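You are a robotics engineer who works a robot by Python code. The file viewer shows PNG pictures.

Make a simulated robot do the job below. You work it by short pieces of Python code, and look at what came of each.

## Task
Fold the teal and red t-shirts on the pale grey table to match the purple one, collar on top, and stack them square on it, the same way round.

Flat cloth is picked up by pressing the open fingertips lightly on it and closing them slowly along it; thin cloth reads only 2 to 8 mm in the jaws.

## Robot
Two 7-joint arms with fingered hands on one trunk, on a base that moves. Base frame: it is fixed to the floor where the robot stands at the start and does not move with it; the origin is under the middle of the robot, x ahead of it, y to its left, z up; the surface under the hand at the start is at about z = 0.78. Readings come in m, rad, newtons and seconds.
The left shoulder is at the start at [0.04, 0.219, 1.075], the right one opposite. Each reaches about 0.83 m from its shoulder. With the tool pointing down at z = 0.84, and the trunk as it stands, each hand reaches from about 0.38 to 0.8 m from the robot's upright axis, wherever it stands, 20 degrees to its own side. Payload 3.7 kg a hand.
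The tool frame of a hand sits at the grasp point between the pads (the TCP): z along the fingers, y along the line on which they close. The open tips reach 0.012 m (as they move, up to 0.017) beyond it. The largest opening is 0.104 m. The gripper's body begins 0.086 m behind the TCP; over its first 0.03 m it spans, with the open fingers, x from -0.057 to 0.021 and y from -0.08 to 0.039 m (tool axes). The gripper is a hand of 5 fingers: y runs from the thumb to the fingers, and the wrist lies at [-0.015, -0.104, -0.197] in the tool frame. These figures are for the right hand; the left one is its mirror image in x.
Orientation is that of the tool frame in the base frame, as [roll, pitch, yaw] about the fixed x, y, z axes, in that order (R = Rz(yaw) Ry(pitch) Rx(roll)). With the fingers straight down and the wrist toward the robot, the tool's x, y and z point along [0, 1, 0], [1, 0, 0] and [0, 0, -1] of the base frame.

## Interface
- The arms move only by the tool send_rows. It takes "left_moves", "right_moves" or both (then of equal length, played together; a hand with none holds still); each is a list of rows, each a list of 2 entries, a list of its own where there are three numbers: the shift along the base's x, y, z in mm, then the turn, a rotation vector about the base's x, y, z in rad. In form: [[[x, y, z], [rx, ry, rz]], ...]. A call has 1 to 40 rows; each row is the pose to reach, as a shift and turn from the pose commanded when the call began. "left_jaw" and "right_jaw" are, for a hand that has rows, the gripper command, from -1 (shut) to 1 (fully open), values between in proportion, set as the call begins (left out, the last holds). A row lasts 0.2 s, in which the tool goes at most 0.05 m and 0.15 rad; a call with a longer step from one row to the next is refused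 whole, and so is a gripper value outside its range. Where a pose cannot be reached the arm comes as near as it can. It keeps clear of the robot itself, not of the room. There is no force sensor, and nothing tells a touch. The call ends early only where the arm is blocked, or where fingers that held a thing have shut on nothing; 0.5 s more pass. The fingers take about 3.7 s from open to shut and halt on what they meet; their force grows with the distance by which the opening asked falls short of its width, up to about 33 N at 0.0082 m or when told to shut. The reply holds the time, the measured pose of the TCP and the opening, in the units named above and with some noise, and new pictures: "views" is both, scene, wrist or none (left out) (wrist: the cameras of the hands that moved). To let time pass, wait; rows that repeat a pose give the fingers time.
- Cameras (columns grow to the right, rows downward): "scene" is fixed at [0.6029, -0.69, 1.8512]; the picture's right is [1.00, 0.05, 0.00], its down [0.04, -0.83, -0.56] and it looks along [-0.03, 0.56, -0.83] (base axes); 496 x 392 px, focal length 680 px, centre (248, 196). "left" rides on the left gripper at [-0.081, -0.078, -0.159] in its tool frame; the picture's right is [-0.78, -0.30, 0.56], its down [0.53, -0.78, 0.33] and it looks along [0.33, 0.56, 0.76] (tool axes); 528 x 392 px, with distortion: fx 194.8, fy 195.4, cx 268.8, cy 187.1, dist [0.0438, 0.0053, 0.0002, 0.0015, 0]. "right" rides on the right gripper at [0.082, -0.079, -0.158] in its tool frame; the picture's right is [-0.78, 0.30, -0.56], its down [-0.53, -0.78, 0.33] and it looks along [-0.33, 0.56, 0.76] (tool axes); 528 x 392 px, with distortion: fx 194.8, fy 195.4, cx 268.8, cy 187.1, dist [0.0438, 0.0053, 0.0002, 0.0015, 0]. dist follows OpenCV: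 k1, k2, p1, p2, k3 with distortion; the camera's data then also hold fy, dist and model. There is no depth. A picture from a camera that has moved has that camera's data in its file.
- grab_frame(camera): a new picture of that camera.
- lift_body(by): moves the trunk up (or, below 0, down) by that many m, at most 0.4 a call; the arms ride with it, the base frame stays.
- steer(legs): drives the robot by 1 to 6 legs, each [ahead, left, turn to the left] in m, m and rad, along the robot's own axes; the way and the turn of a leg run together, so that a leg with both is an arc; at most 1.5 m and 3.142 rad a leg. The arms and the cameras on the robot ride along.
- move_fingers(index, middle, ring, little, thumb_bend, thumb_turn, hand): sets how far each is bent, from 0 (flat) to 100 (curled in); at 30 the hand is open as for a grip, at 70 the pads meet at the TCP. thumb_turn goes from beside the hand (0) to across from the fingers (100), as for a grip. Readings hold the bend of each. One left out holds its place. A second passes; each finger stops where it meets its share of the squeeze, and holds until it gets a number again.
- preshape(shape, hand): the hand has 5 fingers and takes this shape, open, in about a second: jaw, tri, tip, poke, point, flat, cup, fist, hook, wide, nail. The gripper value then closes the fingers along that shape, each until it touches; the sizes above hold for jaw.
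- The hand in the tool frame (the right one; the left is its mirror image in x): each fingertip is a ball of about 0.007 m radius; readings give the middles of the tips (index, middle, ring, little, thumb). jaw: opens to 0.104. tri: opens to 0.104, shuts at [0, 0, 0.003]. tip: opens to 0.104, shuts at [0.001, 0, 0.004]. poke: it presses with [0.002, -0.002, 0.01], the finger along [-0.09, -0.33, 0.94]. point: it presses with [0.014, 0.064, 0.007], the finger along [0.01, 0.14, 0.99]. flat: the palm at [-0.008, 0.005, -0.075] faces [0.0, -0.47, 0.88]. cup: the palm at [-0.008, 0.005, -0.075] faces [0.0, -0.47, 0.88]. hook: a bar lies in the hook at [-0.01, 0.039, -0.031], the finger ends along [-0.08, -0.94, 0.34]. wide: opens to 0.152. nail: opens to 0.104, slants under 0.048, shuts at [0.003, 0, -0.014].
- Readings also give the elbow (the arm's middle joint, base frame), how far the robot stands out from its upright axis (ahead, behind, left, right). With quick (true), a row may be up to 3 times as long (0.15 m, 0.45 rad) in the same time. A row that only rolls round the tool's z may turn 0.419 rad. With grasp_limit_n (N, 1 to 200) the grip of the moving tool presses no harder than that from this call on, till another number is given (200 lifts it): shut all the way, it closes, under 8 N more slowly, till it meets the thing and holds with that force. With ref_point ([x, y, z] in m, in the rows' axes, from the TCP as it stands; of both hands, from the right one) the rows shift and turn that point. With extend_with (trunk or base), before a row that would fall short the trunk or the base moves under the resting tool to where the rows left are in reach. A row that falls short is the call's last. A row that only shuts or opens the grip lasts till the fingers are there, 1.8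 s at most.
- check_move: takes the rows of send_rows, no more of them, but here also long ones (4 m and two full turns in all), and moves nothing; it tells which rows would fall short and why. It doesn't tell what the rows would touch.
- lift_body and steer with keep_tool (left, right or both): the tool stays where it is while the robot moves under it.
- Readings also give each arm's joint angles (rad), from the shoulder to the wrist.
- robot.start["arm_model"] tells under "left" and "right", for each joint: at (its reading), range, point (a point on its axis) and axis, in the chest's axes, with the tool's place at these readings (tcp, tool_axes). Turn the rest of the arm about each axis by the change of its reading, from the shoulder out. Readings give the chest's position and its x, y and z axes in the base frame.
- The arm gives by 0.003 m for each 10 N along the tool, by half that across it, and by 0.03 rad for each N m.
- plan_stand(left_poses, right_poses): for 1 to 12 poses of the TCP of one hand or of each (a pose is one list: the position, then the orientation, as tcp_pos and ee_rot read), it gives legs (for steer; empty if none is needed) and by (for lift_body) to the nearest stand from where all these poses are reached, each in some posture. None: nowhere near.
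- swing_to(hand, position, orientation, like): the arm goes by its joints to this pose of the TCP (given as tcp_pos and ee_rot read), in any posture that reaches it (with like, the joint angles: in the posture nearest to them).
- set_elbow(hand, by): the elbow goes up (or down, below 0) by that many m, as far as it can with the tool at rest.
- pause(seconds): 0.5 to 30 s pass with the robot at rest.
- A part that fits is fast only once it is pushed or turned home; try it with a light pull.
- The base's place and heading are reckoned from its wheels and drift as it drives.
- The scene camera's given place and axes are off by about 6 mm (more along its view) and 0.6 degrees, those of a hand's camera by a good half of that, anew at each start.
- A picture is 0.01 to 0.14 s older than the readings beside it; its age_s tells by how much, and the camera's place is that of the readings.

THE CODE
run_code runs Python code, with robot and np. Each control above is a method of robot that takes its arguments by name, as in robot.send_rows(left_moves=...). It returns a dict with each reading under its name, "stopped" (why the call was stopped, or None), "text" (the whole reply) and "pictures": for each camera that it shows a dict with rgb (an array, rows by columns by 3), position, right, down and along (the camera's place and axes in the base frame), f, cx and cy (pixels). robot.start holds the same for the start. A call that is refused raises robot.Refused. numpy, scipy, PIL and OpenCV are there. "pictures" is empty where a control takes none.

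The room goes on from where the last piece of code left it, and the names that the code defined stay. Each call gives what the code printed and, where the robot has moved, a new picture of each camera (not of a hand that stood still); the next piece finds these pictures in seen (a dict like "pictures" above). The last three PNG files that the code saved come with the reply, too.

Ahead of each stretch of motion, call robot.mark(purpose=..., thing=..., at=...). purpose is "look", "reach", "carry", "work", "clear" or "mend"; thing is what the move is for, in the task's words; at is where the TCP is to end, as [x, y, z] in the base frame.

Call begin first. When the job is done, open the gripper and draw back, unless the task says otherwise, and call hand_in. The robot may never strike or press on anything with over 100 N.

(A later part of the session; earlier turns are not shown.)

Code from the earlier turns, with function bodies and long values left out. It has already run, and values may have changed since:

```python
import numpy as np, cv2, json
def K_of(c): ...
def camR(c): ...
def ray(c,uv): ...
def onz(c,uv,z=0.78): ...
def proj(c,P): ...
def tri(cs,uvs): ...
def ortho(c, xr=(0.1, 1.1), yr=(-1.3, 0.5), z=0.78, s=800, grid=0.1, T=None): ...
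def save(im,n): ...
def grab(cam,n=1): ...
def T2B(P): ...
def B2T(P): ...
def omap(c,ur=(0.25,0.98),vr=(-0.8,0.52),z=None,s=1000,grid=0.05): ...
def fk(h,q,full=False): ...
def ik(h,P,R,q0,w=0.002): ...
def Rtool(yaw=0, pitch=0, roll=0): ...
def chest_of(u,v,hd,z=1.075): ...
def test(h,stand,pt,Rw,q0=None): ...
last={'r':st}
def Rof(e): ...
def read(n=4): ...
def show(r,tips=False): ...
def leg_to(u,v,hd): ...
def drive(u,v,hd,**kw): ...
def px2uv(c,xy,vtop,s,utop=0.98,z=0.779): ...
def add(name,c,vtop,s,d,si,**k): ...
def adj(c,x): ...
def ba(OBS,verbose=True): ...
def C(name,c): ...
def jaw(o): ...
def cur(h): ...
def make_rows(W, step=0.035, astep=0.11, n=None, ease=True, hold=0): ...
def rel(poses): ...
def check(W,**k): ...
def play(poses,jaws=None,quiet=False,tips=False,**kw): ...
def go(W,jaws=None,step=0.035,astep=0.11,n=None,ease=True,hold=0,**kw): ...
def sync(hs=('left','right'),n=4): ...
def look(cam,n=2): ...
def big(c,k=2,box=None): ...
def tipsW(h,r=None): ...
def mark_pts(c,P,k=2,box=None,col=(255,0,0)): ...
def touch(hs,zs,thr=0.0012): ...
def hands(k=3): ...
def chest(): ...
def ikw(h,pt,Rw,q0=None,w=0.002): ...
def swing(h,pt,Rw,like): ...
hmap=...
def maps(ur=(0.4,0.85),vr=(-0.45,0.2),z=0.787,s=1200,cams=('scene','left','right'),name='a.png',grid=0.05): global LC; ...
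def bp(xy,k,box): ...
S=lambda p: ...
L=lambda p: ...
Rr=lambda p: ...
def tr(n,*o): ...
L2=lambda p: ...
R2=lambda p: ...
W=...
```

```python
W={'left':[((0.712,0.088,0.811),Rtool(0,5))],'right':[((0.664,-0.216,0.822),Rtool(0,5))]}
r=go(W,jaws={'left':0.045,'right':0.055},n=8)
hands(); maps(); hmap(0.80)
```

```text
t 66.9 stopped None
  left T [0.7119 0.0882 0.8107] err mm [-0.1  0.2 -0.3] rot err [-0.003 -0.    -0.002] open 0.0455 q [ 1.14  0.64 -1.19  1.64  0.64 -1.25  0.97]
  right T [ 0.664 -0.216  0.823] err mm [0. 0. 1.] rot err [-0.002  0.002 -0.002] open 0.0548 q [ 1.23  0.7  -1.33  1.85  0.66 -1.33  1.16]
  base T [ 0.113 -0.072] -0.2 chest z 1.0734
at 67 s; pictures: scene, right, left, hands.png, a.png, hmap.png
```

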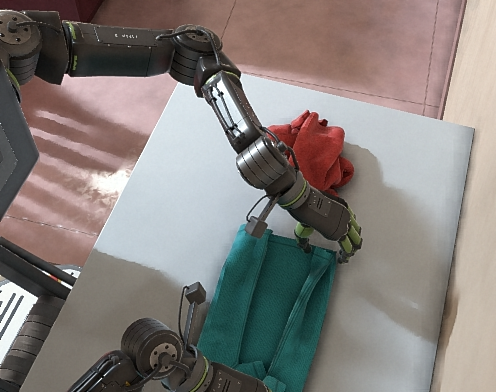

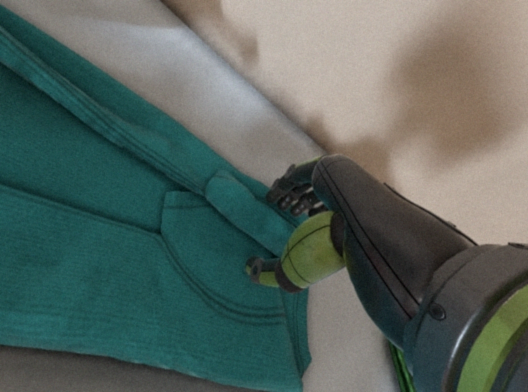

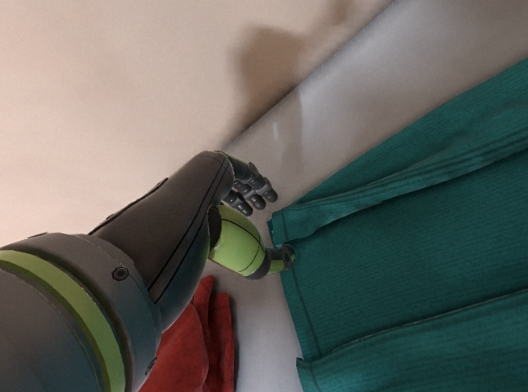

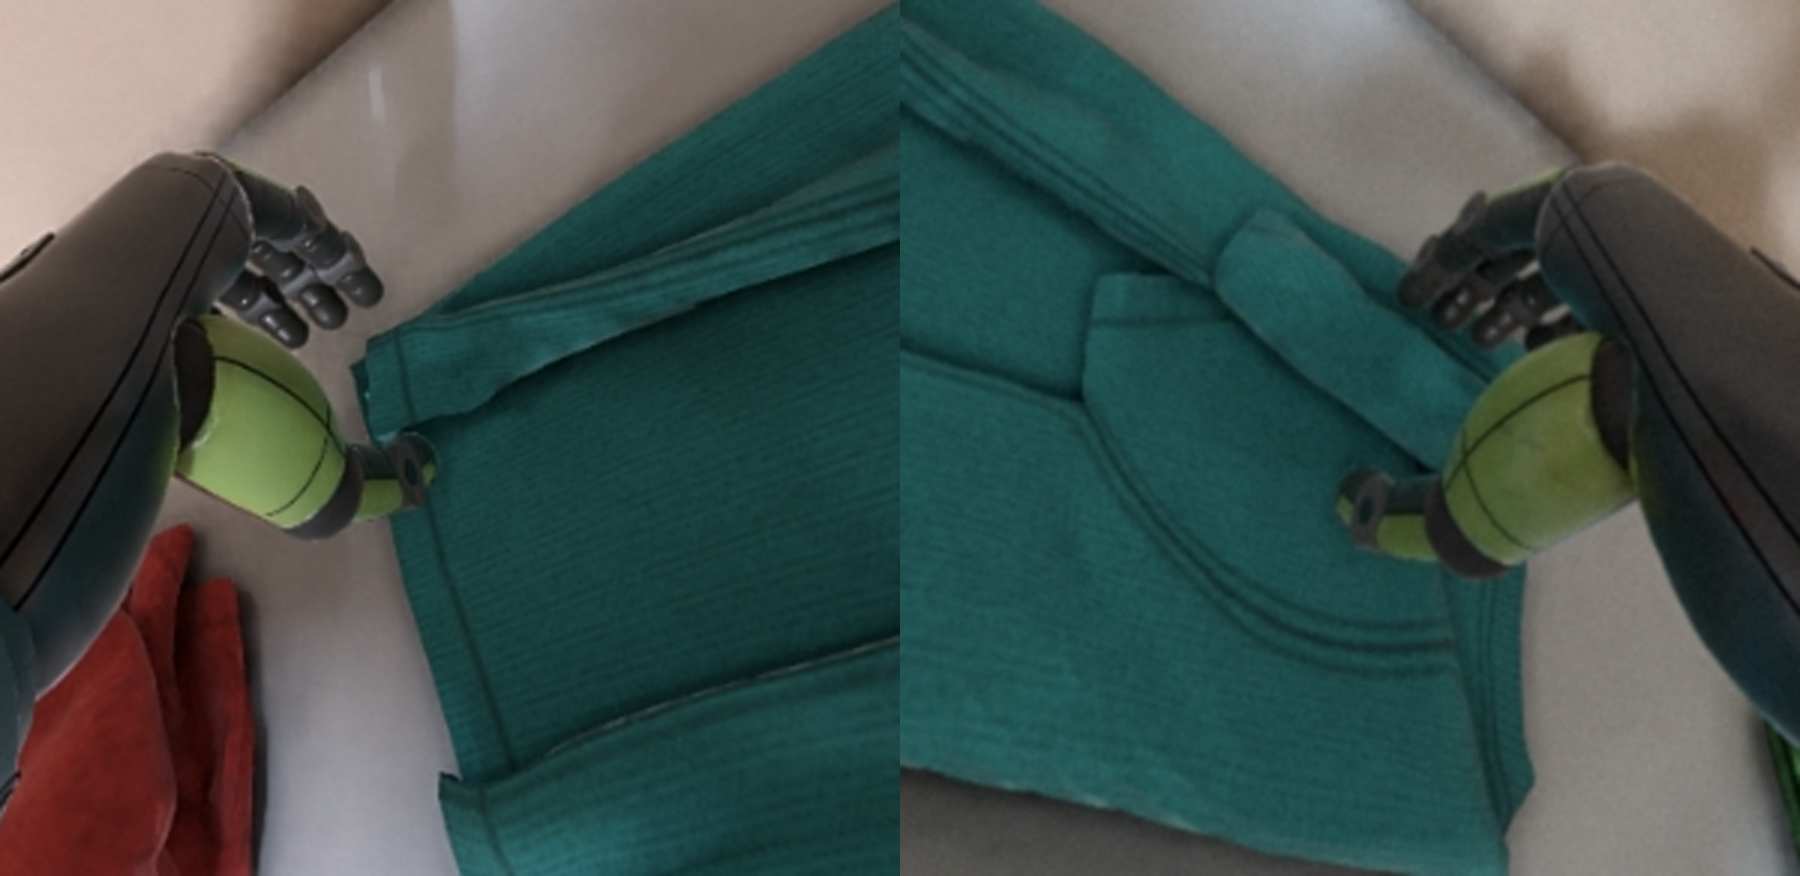

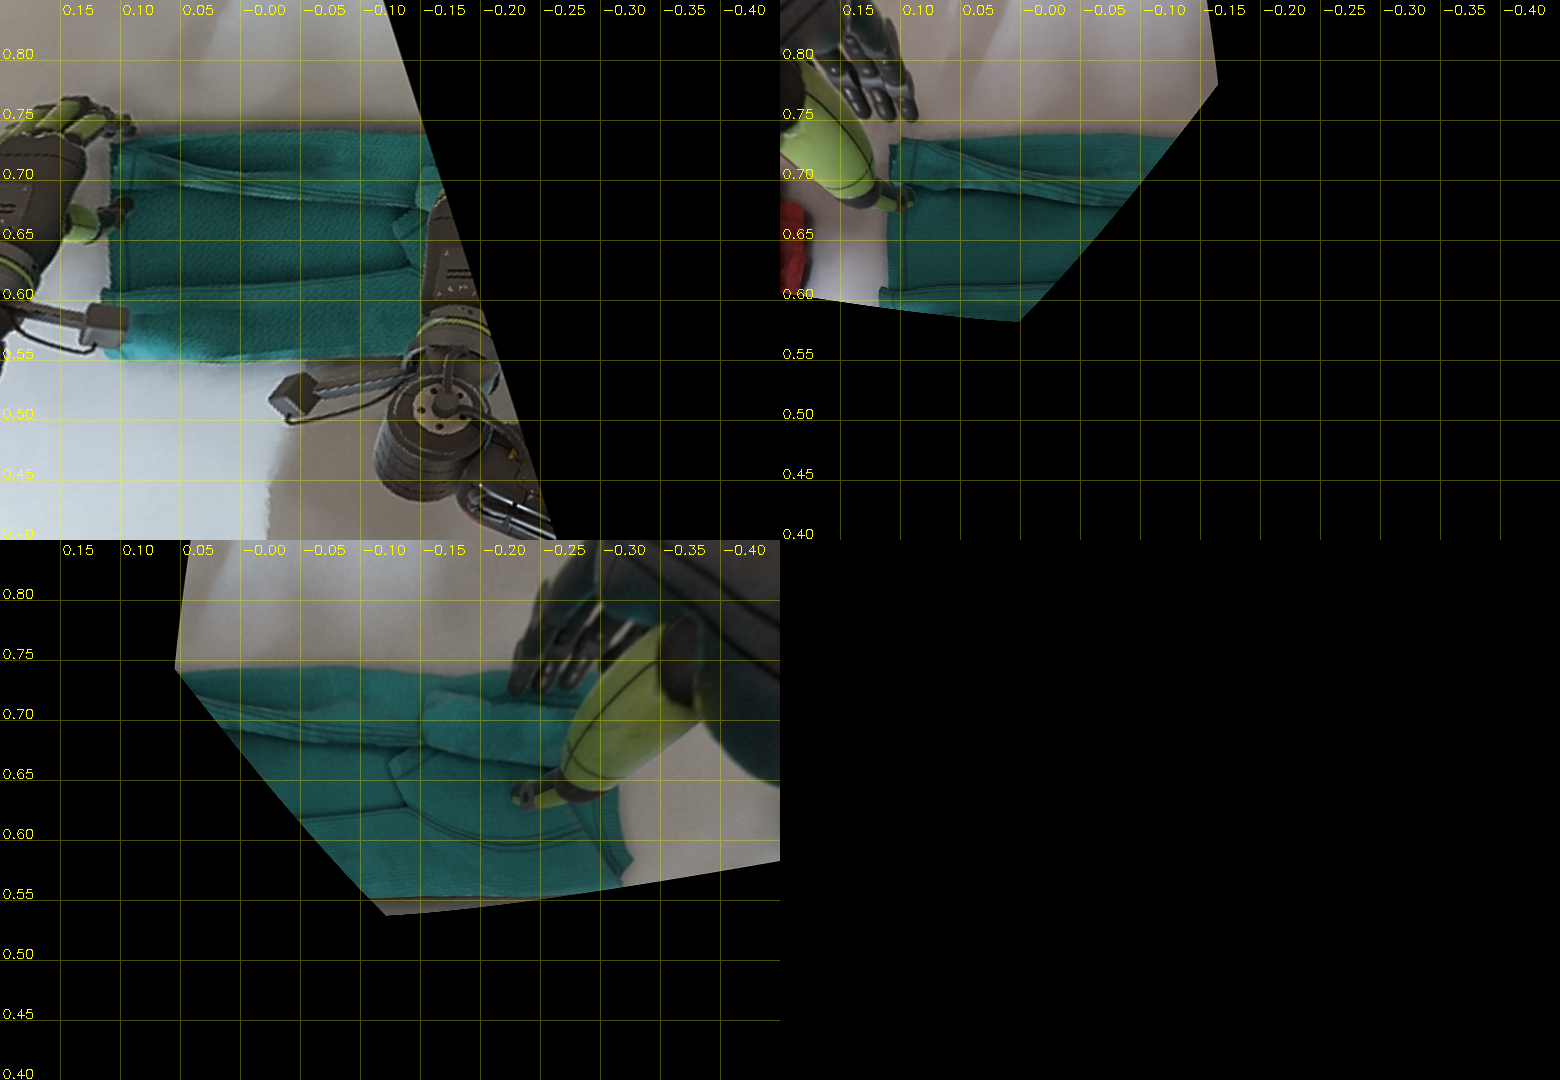

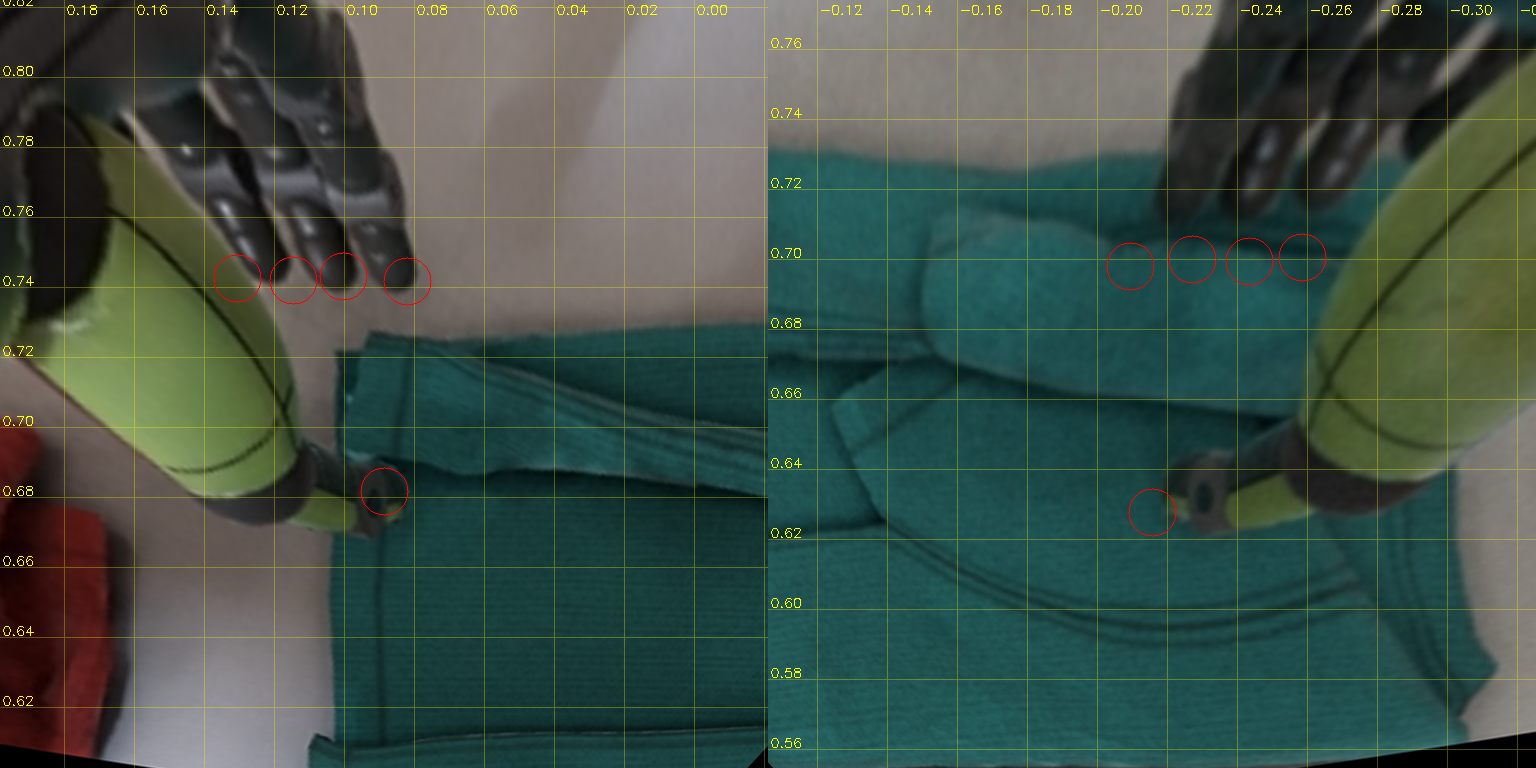

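```python
W={'left':[((0.716,0.076,0.8095),Rtool(0,-15)),((0.700,0.076,0.8095),None),((0.665,0.076,0.8095),None)],
   'right':[((0.686,-0.205,0.822),Rtool(0,-15)),((0.680,-0.205,0.817),None),((0.620,-0.205,0.817),None)]}
r=go(W,step=0.016)
hands(); maps()
```

```text
t 69.3 stopped None
  left T [0.6655 0.0765 0.809 ] err mm [ 0.5  0.5 -0.5] rot err [-0.002 -0.003  0.002] open 0.0455 q [ 1.21  0.57 -1.18  1.53  0.96 -1.49  0.86]
  right T [ 0.6206 -0.2046  0.8173] err mm [0.6 0.4 0.3] rot err [-0.002 -0.    -0.005] open 0.0545 q [ 1.26  0.63 -1.28  1.74  1.   -1.52  1.04]
  base T [ 0.113 -0.072] -0.2 chest z 1.0744
at 70 s; pictures: scene, right, left, hands.png, a.png
```

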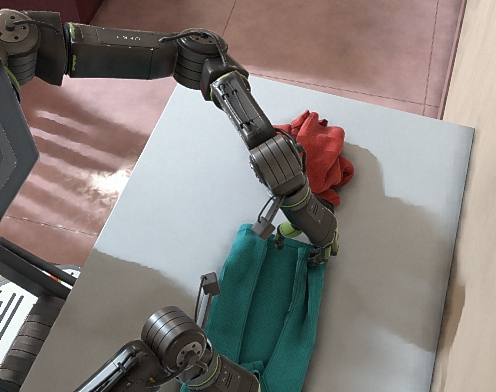

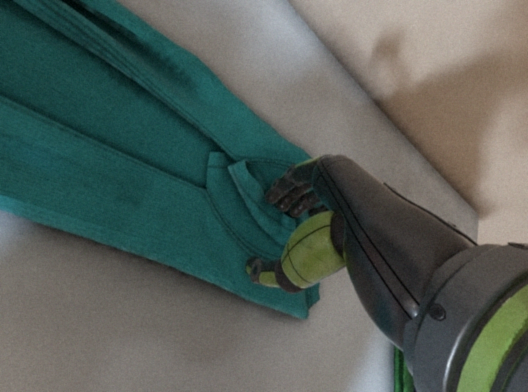

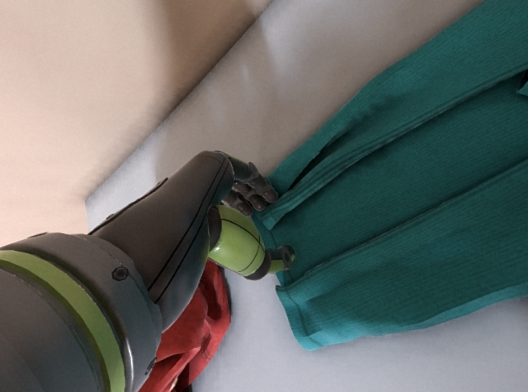

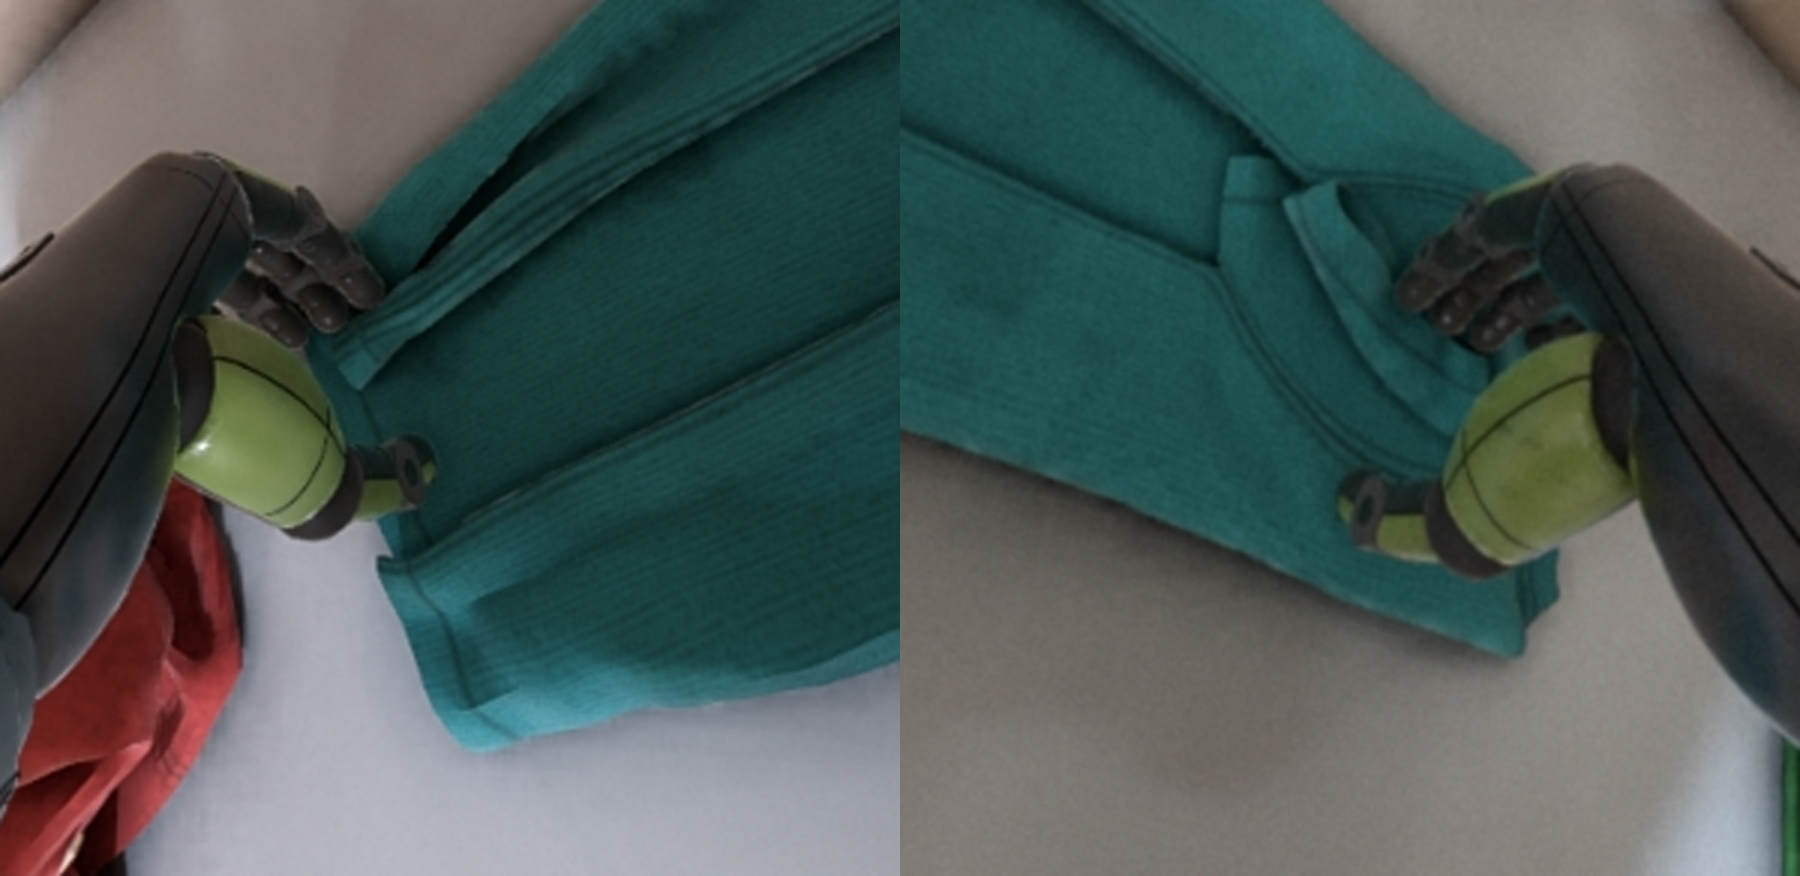

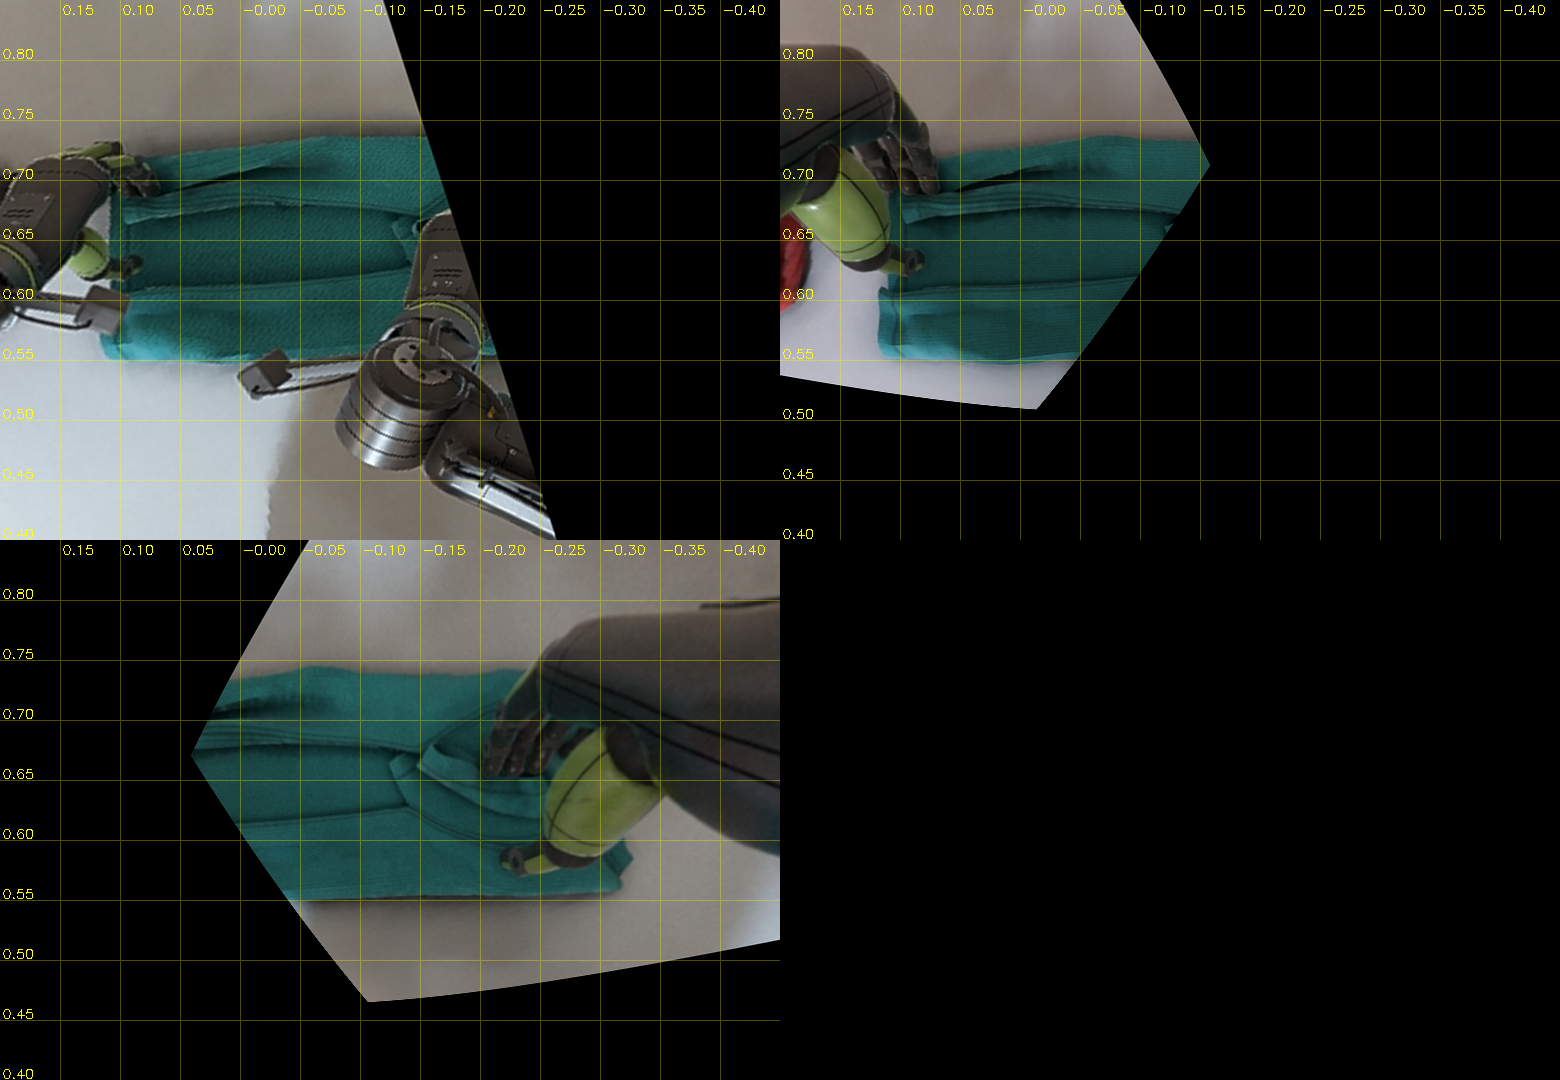

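```python
W={'left':[((0.655,0.076,0.816),None),((0.615,0.076,0.818),None),((0.60,0.06,0.87),Rtool(0,-5))],
   'right':[((0.605,-0.207,0.820),None),((0.550,-0.21,0.822),None),((0.56,-0.23,0.88),Rtool(10,-5))]}
c=check(W,step=0.02)
r=go(W,step=0.02)
hands(); maps()
```

```text
9 rows: every row is in reach
left fingertips at the last pose, as now bent (base frame): [[0.622, -0.11, 0.863], [0.626, -0.094, 0.863], [0.631, -0.079, 0.867], [0.638, -0.065, 0.88], [0.565, -0.089, 0.869]]
right fingertips at the last pose, as now bent (base frame): [[0.515, -0.364, 0.873], [0.514, -0.381, 0.873], [0.514, -0.397, 0.877], [0.515, -0.412, 0.889], [0.445, -0.363, 0.88]]
t 71.8 stopped None
  left T [0.6001 0.0602 0.8702] err mm [0.1 0.2 0.2] rot err [-0.002  0.001  0.004] open 0.0455 q [ 1.23  0.68 -1.15  1.98  0.88 -1.64  1.13]
  right T [ 0.5598 -0.2293  0.8807] err mm [-0.2  0.7  0.7] rot err [-0.004 -0.    -0.002] open 0.0545 q [ 1.3   0.87 -1.21  2.15  1.02 -1.51  1.03]
  base T [ 0.113 -0.072] -0.1 chest z 1.0741
at 72 s; pictures: scene, right, left, hands.png, a.png
```

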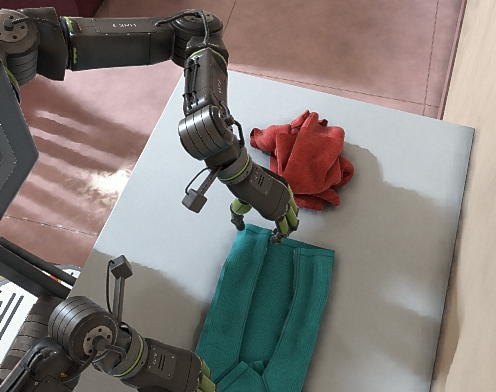

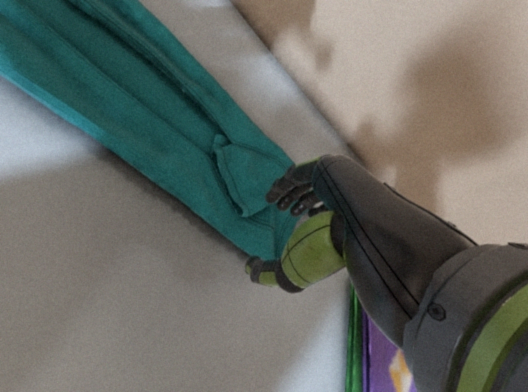

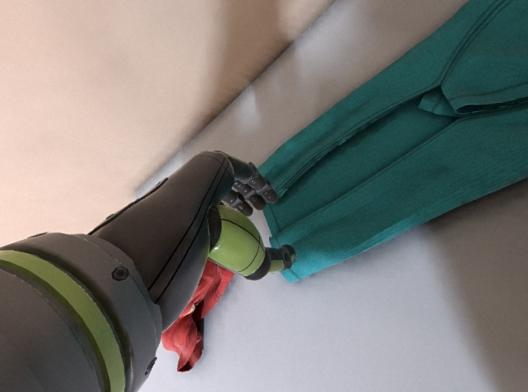

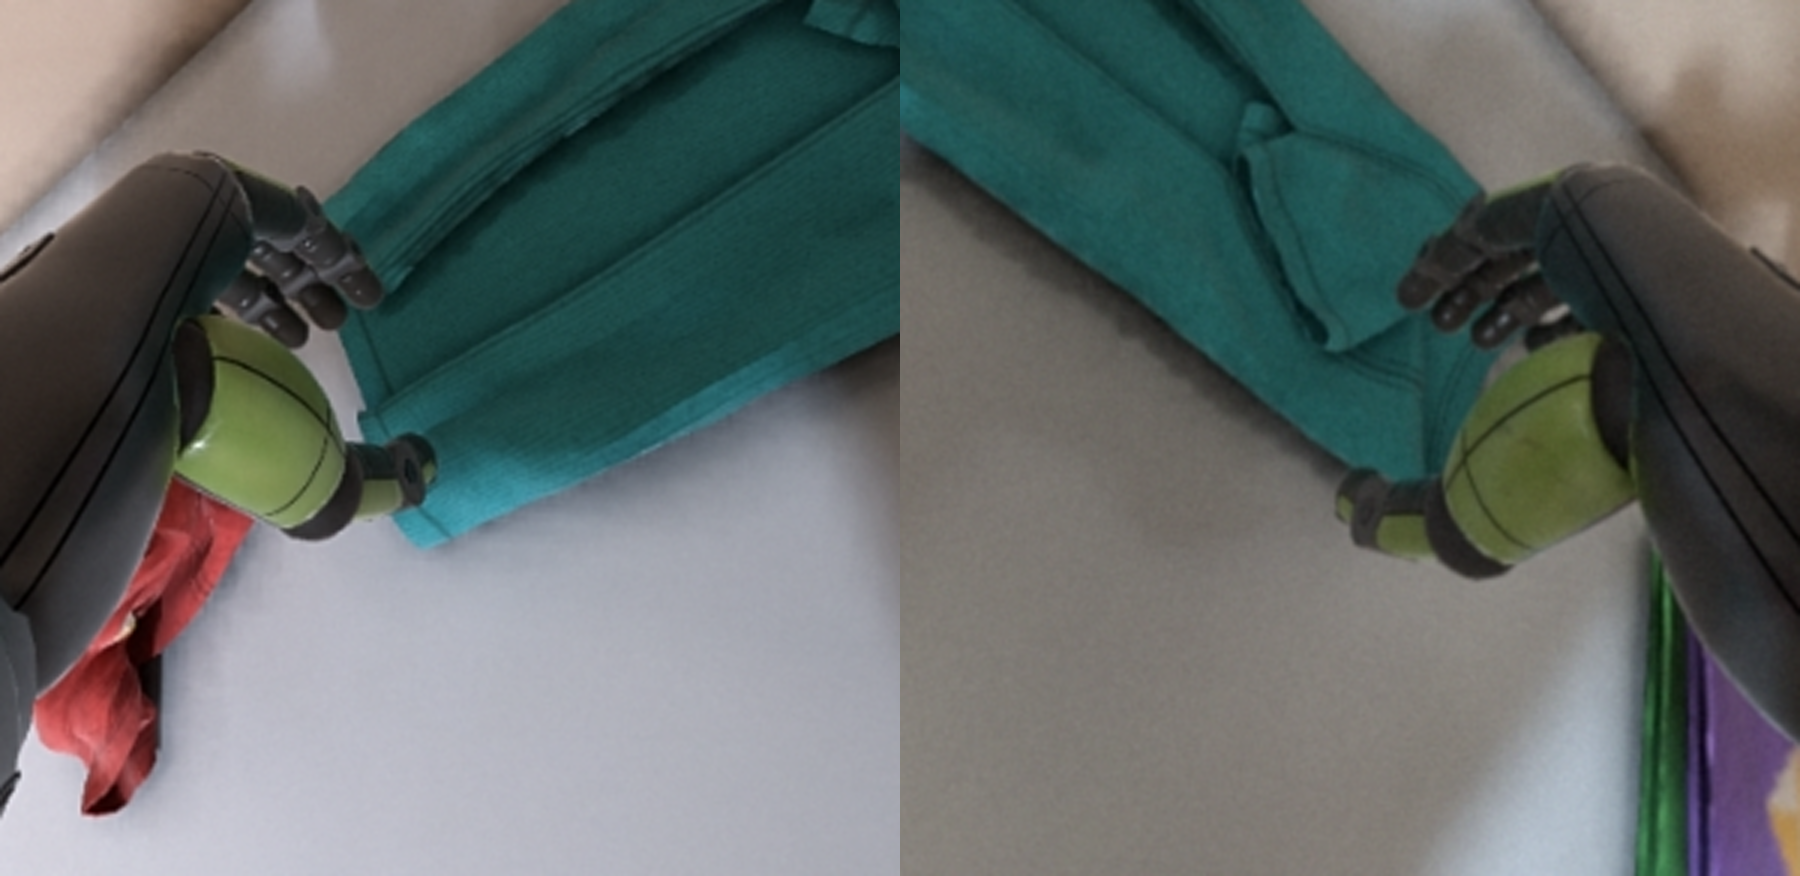

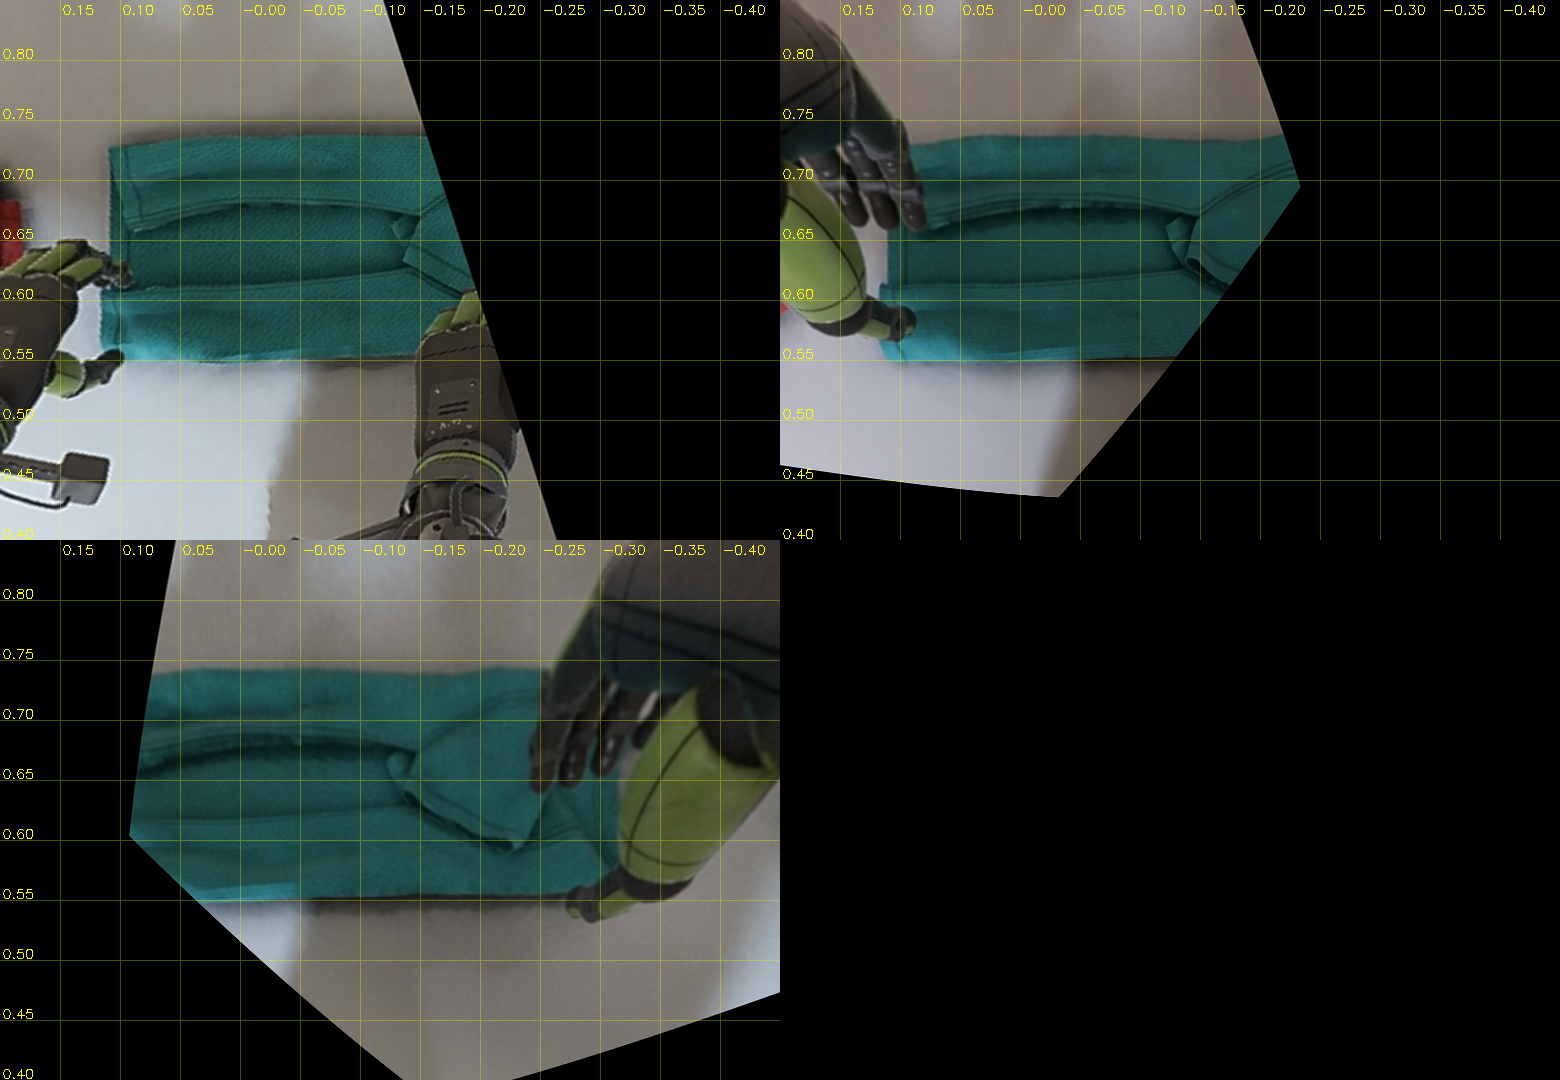

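```python
def segd(p1,q1,p2,q2):
    t=np.linspace(0,1,7)[:,None]; A=p1+t*(q1-p1); d=q2-p2; L=d@d+1e-12
    s=np.clip((A-p2)@d/L,0,1)[:,None]; return np.linalg.norm(A-(p2+s*d),axis=1).min()
def caps(h,q):
    P,R,pts,_=fk(h,q,True); m=np.array([1 if h=='right' else -1,1,1]); T=lambda v:P+R@(np.array(v)*m)
    return [('up',pts[1],pts[3],0.05),('fore',pts[3],pts[5],0.05),('palm',T([-0.015,-0.005,-0.09]),T([-0.015,-0.1,-0.19]),0.045),
            ('fing',T([-0.017,0.02,-0.07]),T([-0.017,0.01,-0.015]),0.035),('cam',T([0.088,-0.088,-0.17]),T([0.03,-0.1,-0.17]),0.027)]
def clear(ql,qr):
    best=(9,'')
    for n1,a,b,r1 in caps('left',ql):
        for n2,c,d,r2 in caps('right',qr):
            x=segd(a,b,c,d)-r1-r2
            if x<best[0]: best=(x,n1+'-'+n2)
    return best
def seq(stand,keys,verbose=True,q0=None):
    q=q0 or {h:np.array(last['r'][h+'_joint angles']) for h in ['left','right']}; q=dict(q); worst=0;mc=9
    for k in keys:
        out=''
        for h,(pt,o) in zip(['left','right'],k):
            q[h],e,el=test(h,stand,pt,Rtool(*o),q[h]); worst=max(worst,e); out+=f' {h[0]} e={e*1000:.0f} q={np.round(q[h],1)} el={np.round(el,2)}'
        c=clear(q['left'],q['right']); mc=min(mc,c[0])
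        if verbose: print(out,f'clr={c[0]*1000:.0f}',c[1])
    return worst,mc
for stand in [(0.113,-0.072,0,1.075),(0.125,-0.09,12,1.075)]:
  for yl,yr in [(-75,75),(-90,90)]:
    print(stand,yl,yr)
    seq(stand,[[((0.578,0.085,0.79),(yl,0)),((0.705,0.085,0.79),(yr,0))],[((0.578,-0.11,0.96),(yl,0)),((0.705,-0.11,0.96),(yr,0))],[((0.578,-0.29,0.83),(yl,0)),((0.705,-0.29,0.83),(yr,0))],[((0.578,-0.33,0.83),(yl,10)),((0.705,-0.33,0.83),(yr,-10))]])
print('pickup')
for stand in [(0.113,-0.072,0,1.075),(0.125,-0.09,12,1.075),(0.11,-0.3,25,1.075)]:
    print(stand)
    seq(stand,[[((0.575,-0.125,0.80),(yl,-10)),((0.712,-0.125,0.80),(yr,-10))] for yl,yr in [(20,110),(45,120),(45,135),(60,120)]])
print('place')
for stand in [(0.0,-0.45,0,1.075),(0.05,-0.4,-15,1.075),(0.05,-0.3,-15,1.075)]:
    print(stand)
    seq(stand,[[((0.655,-0.495,1.04),(-30,0)),((0.69,-0.63,1.04),(50,0))],[((0.465,-0.547,0.83),(-30,25)),((0.50,-0.682,0.83),(50,25))]])
```

```text
(0.113, -0.072, 0, 1.075) -75 75
 l e=0 q=[ 0.9  0.8 -0.9  1.7  1.5 -1.2 -0.6] el=[0.34 0.37 0.94] r e=1 q=[ 1.3 -0.4 -1.   0.3  1.4 -1.1 -0.9] el=[ 0.44 -0.16  1.02] clr=35 palm-cam
 l e=0 q=[ 1.3  0.3 -1.   1.6  1.4 -1.5 -0.1] el=[0.45 0.23 1.01] r e=0 q=[ 1.4  0.3 -0.9  1.   1.5 -1.5 -0.6] el=[ 0.46 -0.35  1.04] clr=35 palm-cam
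 l e=0 q=[ 1.2 -0.2 -1.2  1.1  1.1 -1.1 -0.1] el=[0.44 0.08 0.97] r e=0 q=[ 1.2  0.6 -0.8  1.   1.6 -1.4 -1. ] el=[ 0.41 -0.45  0.98] clr=35 palm-cam
 l e=0 q=[ 1.1 -0.2 -1.2  1.1  1.1 -1.  -0.1] el=[0.43 0.07 0.96] r e=0 q=[ 1.2  0.6 -0.9  0.9  1.5 -1.5 -1.1] el=[ 0.42 -0.45  1.  ] clr=40 palm-cam
(0.113, -0.072, 0, 1.075) -90 90
 l e=0 q=[ 0.9  0.7 -0.8  1.6  1.6 -1.4 -0.9] el=[0.35 0.34 0.93] r e=17 q=[ 1.4 -0.4 -1.3  0.2  1.8 -1.1 -1.2] el=[ 0.44 -0.16  1.03] clr=23 palm-palm
 l e=0 q=[ 1.3  0.2 -0.9  1.5  1.5 -1.6 -0.4] el=[0.46 0.21 1.01] r e=0 q=[ 1.6  0.2 -1.3  0.8  1.9 -1.5 -1. ] el=[ 0.46 -0.34  1.09] clr=37 palm-palm
 l e=0 q=[ 1.2 -0.2 -1.1  1.   1.3 -1.2 -0.5] el=[0.44 0.06 0.98] r e=0 q=[ 1.4  0.5 -1.3  0.8  1.9 -1.5 -1.4] el=[ 0.43 -0.44  1.03] clr=37 palm-palm
 l e=0 q=[ 1.1 -0.3 -1.1  0.9  1.3 -1.1 -0.6] el=[0.43 0.05 0.96] r e=0 q=[ 1.4  0.6 -1.3  0.8  1.8 -1.5 -1.4] el=[ 0.43 -0.44  1.04] clr=37 palm-palm
(0.125, -0.09, 12, 1.075) -75 75
 l e=0 q=[ 1.   0.5 -0.9  1.6  1.5 -1.3 -0.7] el=[0.32 0.33 0.92] r e=0 q=[ 1.2  0.1 -1.1  0.9  1.3 -1.1 -0.4] el=[ 0.5  -0.24  0.97] clr=35 palm-cam
 l e=0 q=[ 1.3  0.1 -1.   1.5  1.4 -1.5 -0.2] el=[0.42 0.21 1.01] r e=0 q=[ 1.4  0.6 -1.   1.4  1.6 -1.4 -0.4] el=[ 0.5  -0.4   1.03] clr=35 palm-cam
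 l e=0 q=[ 1.3 -0.4 -1.4  1.   1.3 -1.1 -0.2] el=[0.42 0.07 1.  ] r e=0 q=[ 1.   1.  -0.9  1.4  1.7 -1.3 -0.9] el=[ 0.43 -0.51  0.99] clr=35 palm-cam
 l e=1 q=[ 1.4 -0.4 -1.5  1.   1.5 -0.7 -0.2] el=[0.42 0.07 1.01] r e=0 q=[ 1.1  1.  -0.9  1.3  1.6 -1.4 -0.9] el=[ 0.43 -0.51  1.  ] clr=40 palm-cam
(0.125, -0.09, 12, 1.075) -90 90
 l e=0 q=[ 1.   0.5 -0.9  1.4  1.5 -1.5 -1. ] el=[0.33 0.31 0.92] r e=0 q=[ 1.2 -0.  -1.   0.7  1.4 -1.2 -0.9] el=[ 0.5  -0.21  0.98] clr=37 palm-palm
 l e=0 q=[ 1.3  0.  -0.9  1.3  1.5 -1.6 -0.5] el=[0.42 0.19 1.01] r e=0 q=[ 1.4  0.5 -0.9  1.2  1.6 -1.6 -0.7] el=[ 0.51 -0.38  1.03] clr=37 palm-palm
 l e=8 q=[ 1.4 -0.4 -1.6  0.9  1.8 -1.  -0.6] el=[0.43 0.07 1.04] r e=0 q=[ 1.   0.9 -0.8  1.2  1.7 -1.5 -1.2] el=[ 0.44 -0.48  0.98] clr=42 palm-palm
 l e=13 q=[ 1.4 -0.4 -1.6  0.9  1.9 -0.8 -0.7] el=[0.42 0.07 1.02] r e=0 q=[ 1.1  0.9 -0.8  1.2  1.6 -1.6 -1.1] el=[ 0.45 -0.49  0.99] clr=46 palm-palm
pickup
(0.113, -0.072, 0, 1.075)
 l e=0 q=[ 1.2  0.1 -1.3  1.6  0.7 -1.9  1.6] el=[0.45 0.15 0.96] r e=1 q=[ 1.4 -0.1 -1.   0.3  1.4 -1.6 -1.6] el=[ 0.46 -0.25  1.03] clr=-35 cam-fore
 l e=0 q=[ 1.3 -0.  -1.4  1.4  0.8 -2.   2.1] el=[0.45 0.12 0.98] r e=7 q=[ 1.4 -0.1 -1.   0.1  1.4 -1.6 -1.9] el=[ 0.46 -0.23  1.04] clr=-37 fore-fore
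 l e=0 q=[ 1.3 -0.  -1.4  1.4  0.8 -2.   2.1] el=[0.45 0.12 0.98] r e=17 q=[ 1.4 -0.1 -1.   0.1  1.4 -1.7 -2.1] el=[ 0.46 -0.23  1.04] clr=-42 fore-fore
 l e=0 q=[ 1.3 -0.1 -1.5  1.3  1.  -2.   2.4] el=[0.46 0.11 1.01] r e=7 q=[ 1.4 -0.1 -1.   0.1  1.4 -1.6 -1.9] el=[ 0.46 -0.23  1.04] clr=-52 fore-fore
(0.125, -0.09, 12, 1.075)
 l e=0 q=[ 1.2 -0.1 -1.4  1.5  0.7 -1.8  1.6] el=[0.41 0.14 0.96] r e=0 q=[ 1.2  0.4 -1.   1.   1.5 -1.6 -1.2] el=[ 0.51 -0.35  0.98] clr=-2 cam-fore
 l e=0 q=[ 1.2 -0.2 -1.4  1.4  0.7 -2.   1.9] el=[0.41 0.11 0.97] r e=0 q=[ 1.2  0.4 -1.   0.9  1.5 -1.6 -1.4] el=[ 0.51 -0.33  0.99] clr=-31 cam-fore
 l e=0 q=[ 1.2 -0.2 -1.4  1.4  0.7 -2.   1.9] el=[0.41 0.11 0.97] r e=0 q=[ 1.3  0.3 -1.1  0.7  1.5 -1.7 -1.7] el=[ 0.52 -0.31  1.  ] clr=-40 cam-fore
 l e=0 q=[ 1.3 -0.3 -1.5  1.2  0.9 -2.   2.2] el=[0.42 0.1  1.  ] r e=0 q=[ 1.2  0.4 -1.   0.9  1.5 -1.6 -1.4] el=[ 0.51 -0.33  0.99] clr=-36 cam-fore
(0.11, -0.3, 25, 1.075)
 l e=0 q=[ 1.2  0.2 -1.3  1.6  0.8 -1.6  1.2] el=[0.3  0.07 0.97] r e=0 q=[ 1.3  0.1 -1.   0.6  1.4 -1.4 -1.2] el=[ 0.53 -0.38  1.01] clr=25 cam-fore
 l e=0 q=[ 1.2  0.1 -1.3  1.5  0.7 -1.8  1.6] el=[0.32 0.05 0.96] r e=0 q=[ 1.4  0.  -1.   0.3  1.4 -1.5 -1.4] el=[ 0.52 -0.35  1.03] clr=-13 cam-fore
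 l e=0 q=[ 1.2  0.1 -1.3  1.5  0.7 -1.8  1.6] el=[0.32 0.05 0.96] r e=10 q=[ 1.4 -0.  -1.   0.1  1.4 -1.6 -1.8] el=[ 0.51 -0.32  1.04] clr=-18 cam-fore
 l e=0 q=[ 1.2  0.  -1.3  1.4  0.6 -1.9  1.8] el=[0.32 0.03 0.96] r e=2 q=[ 1.4 -0.1 -1.   0.1  1.5 -1.5 -1.6] el=[ 0.51 -0.32  1.05] clr=-22 cam-fore
place
(0.0, -0.45, 0, 1.075)
 l e=0 q=[ 1.7 -0.1 -1.   0.6  1.1 -1.3  0.1] el=[ 0.35 -0.28  1.13] r e=6 q=[ 1.8  0.1 -0.9  0.2  1.4 -1.4 -0.8] el=[ 0.34 -0.7   1.16] clr=61 cam-cam
 l e=0 q=[ 0.8  0.2 -1.2  2.   0.1 -1.3  0.9] el=[ 0.27 -0.17  0.86] r e=0 q=[ 0.7  1.2 -0.9  1.8  1.9 -0.5 -0.7] el=[ 0.14 -0.96  0.99] clr=92 fing-fing
(0.05, -0.4, -15, 1.075)
 l e=0 q=[ 1.6  0.3 -1.1  1.3  1.1 -1.6  0.6] el=[ 0.46 -0.2   1.1 ] r e=15 q=[ 1.8 -0.  -0.9  0.1  1.4 -1.4 -0.9] el=[ 0.33 -0.67  1.16] clr=56 cam-cam
 l e=0 q=[ 1.   0.4 -1.4  2.2 -0.  -1.6  1.3] el=[ 0.41 -0.17  0.91] r e=0 q=[ 0.6  0.7 -0.4  1.7  1.6 -1.1 -0.8] el=[ 0.12 -0.85  0.88] clr=92 fing-fing
(0.05, -0.3, -15, 1.075)
 l e=0 q=[ 1.7  0.  -1.1  0.9  1.  -1.5  0.6] el=[ 0.44 -0.19  1.12] r e=30 q=[ 1.8  0.1 -0.8  0.1  1.4 -1.5 -1.1] el=[ 0.32 -0.62  1.15] clr=45 cam-cam
 l e=0 q=[ 1.1  0.1 -1.5  1.8  0.  -1.5  1.4] el=[ 0.42 -0.17  0.93] r e=80 q=[ 1.3  0.4 -0.5  0.1  1.8 -1.7 -1.7] el=[ 0.27 -0.71  1.01] clr=85 cam-up
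at 72 s; pictures: none, as the robot has not moved
```

```python
W={'left':[((0.585,0.08,0.865),Rtool(-45,0)),((0.577,0.086,0.815),Rtool(-72,2))],'right':[((0.66,-0.02,0.88),Rtool(45,0)),((0.70,0.085,0.815),Rtool(66,2))]}
c=check(W,step=0.035)
c2=check({'left':W['left']+[((0.577,0.086,0.788),None),((0.577,-0.11,0.96),None),((0.577,-0.29,0.83),None),((0.577,-0.34,0.83),Rtool(-72,10))],'right':W['right']+[((0.70,0.085,0.79),None),((0.70,-0.11,0.96),None),((0.70,-0.29,0.83),None),((0.70,-0.34,0.83),Rtool(66,-10))]},step=0.045,astep=0.14,ease=False)
if 'every row' in c['text'] and 'every row' in c2['text']:
    robot.mark(purpose='reach',thing='teal t-shirt: hem corners',at=T2B([0.70,0.085,0.79]).tolist())
    r=go(W,jaws={'left':0.026,'right':0.026},step=0.035)
    hmap(0.79)
```

```text
15 rows: every row is in reach
left fingertips at the last pose, as now bent (base frame): [[0.575, -0.096, 0.812], [0.592, -0.095, 0.812], [0.608, -0.094, 0.816], [0.623, -0.095, 0.829], [0.578, -0.035, 0.811]]
right fingertips at the last pose, as now bent (base frame): [[0.715, -0.068, 0.812], [0.728, -0.079, 0.812], [0.741, -0.088, 0.816], [0.754, -0.097, 0.829], [0.676, -0.126, 0.811]]
22 rows: every row is in reach
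left fingertips at the last pose, as now bent (base frame): [[0.465, -0.508, 0.831], [0.482, -0.507, 0.831], [0.498, -0.506, 0.835], [0.513, -0.504, 0.848], [0.468, -0.447, 0.821]]
right fingertips at the last pose, as now bent (base frame): [[0.604, -0.48, 0.82], [0.617, -0.491, 0.82], [0.631, -0.499, 0.824], [0.645, -0.506, 0.836], [0.565, -0.537, 0.833]]
t 76.1 stopped None
  left T [0.5772 0.0864 0.8146] err mm [ 0.2  0.4 -0.4] rot err [-0.008  0.003  0.002] open 0.0257 q [ 1.04  0.92 -1.08  1.79  1.62 -1.09 -0.54]
  right T [0.6999 0.0858 0.8154] err mm [-0.1  0.8  0.4] rot err [-0.003  0.     0.   ] open 0.0261 q [ 1.36 -0.14 -1.35  0.73  1.49 -0.94 -0.39]
  base T [ 0.113 -0.072] -0.2 chest z 1.0741
at 76 s; pictures: scene, right, left, hmap.png
```

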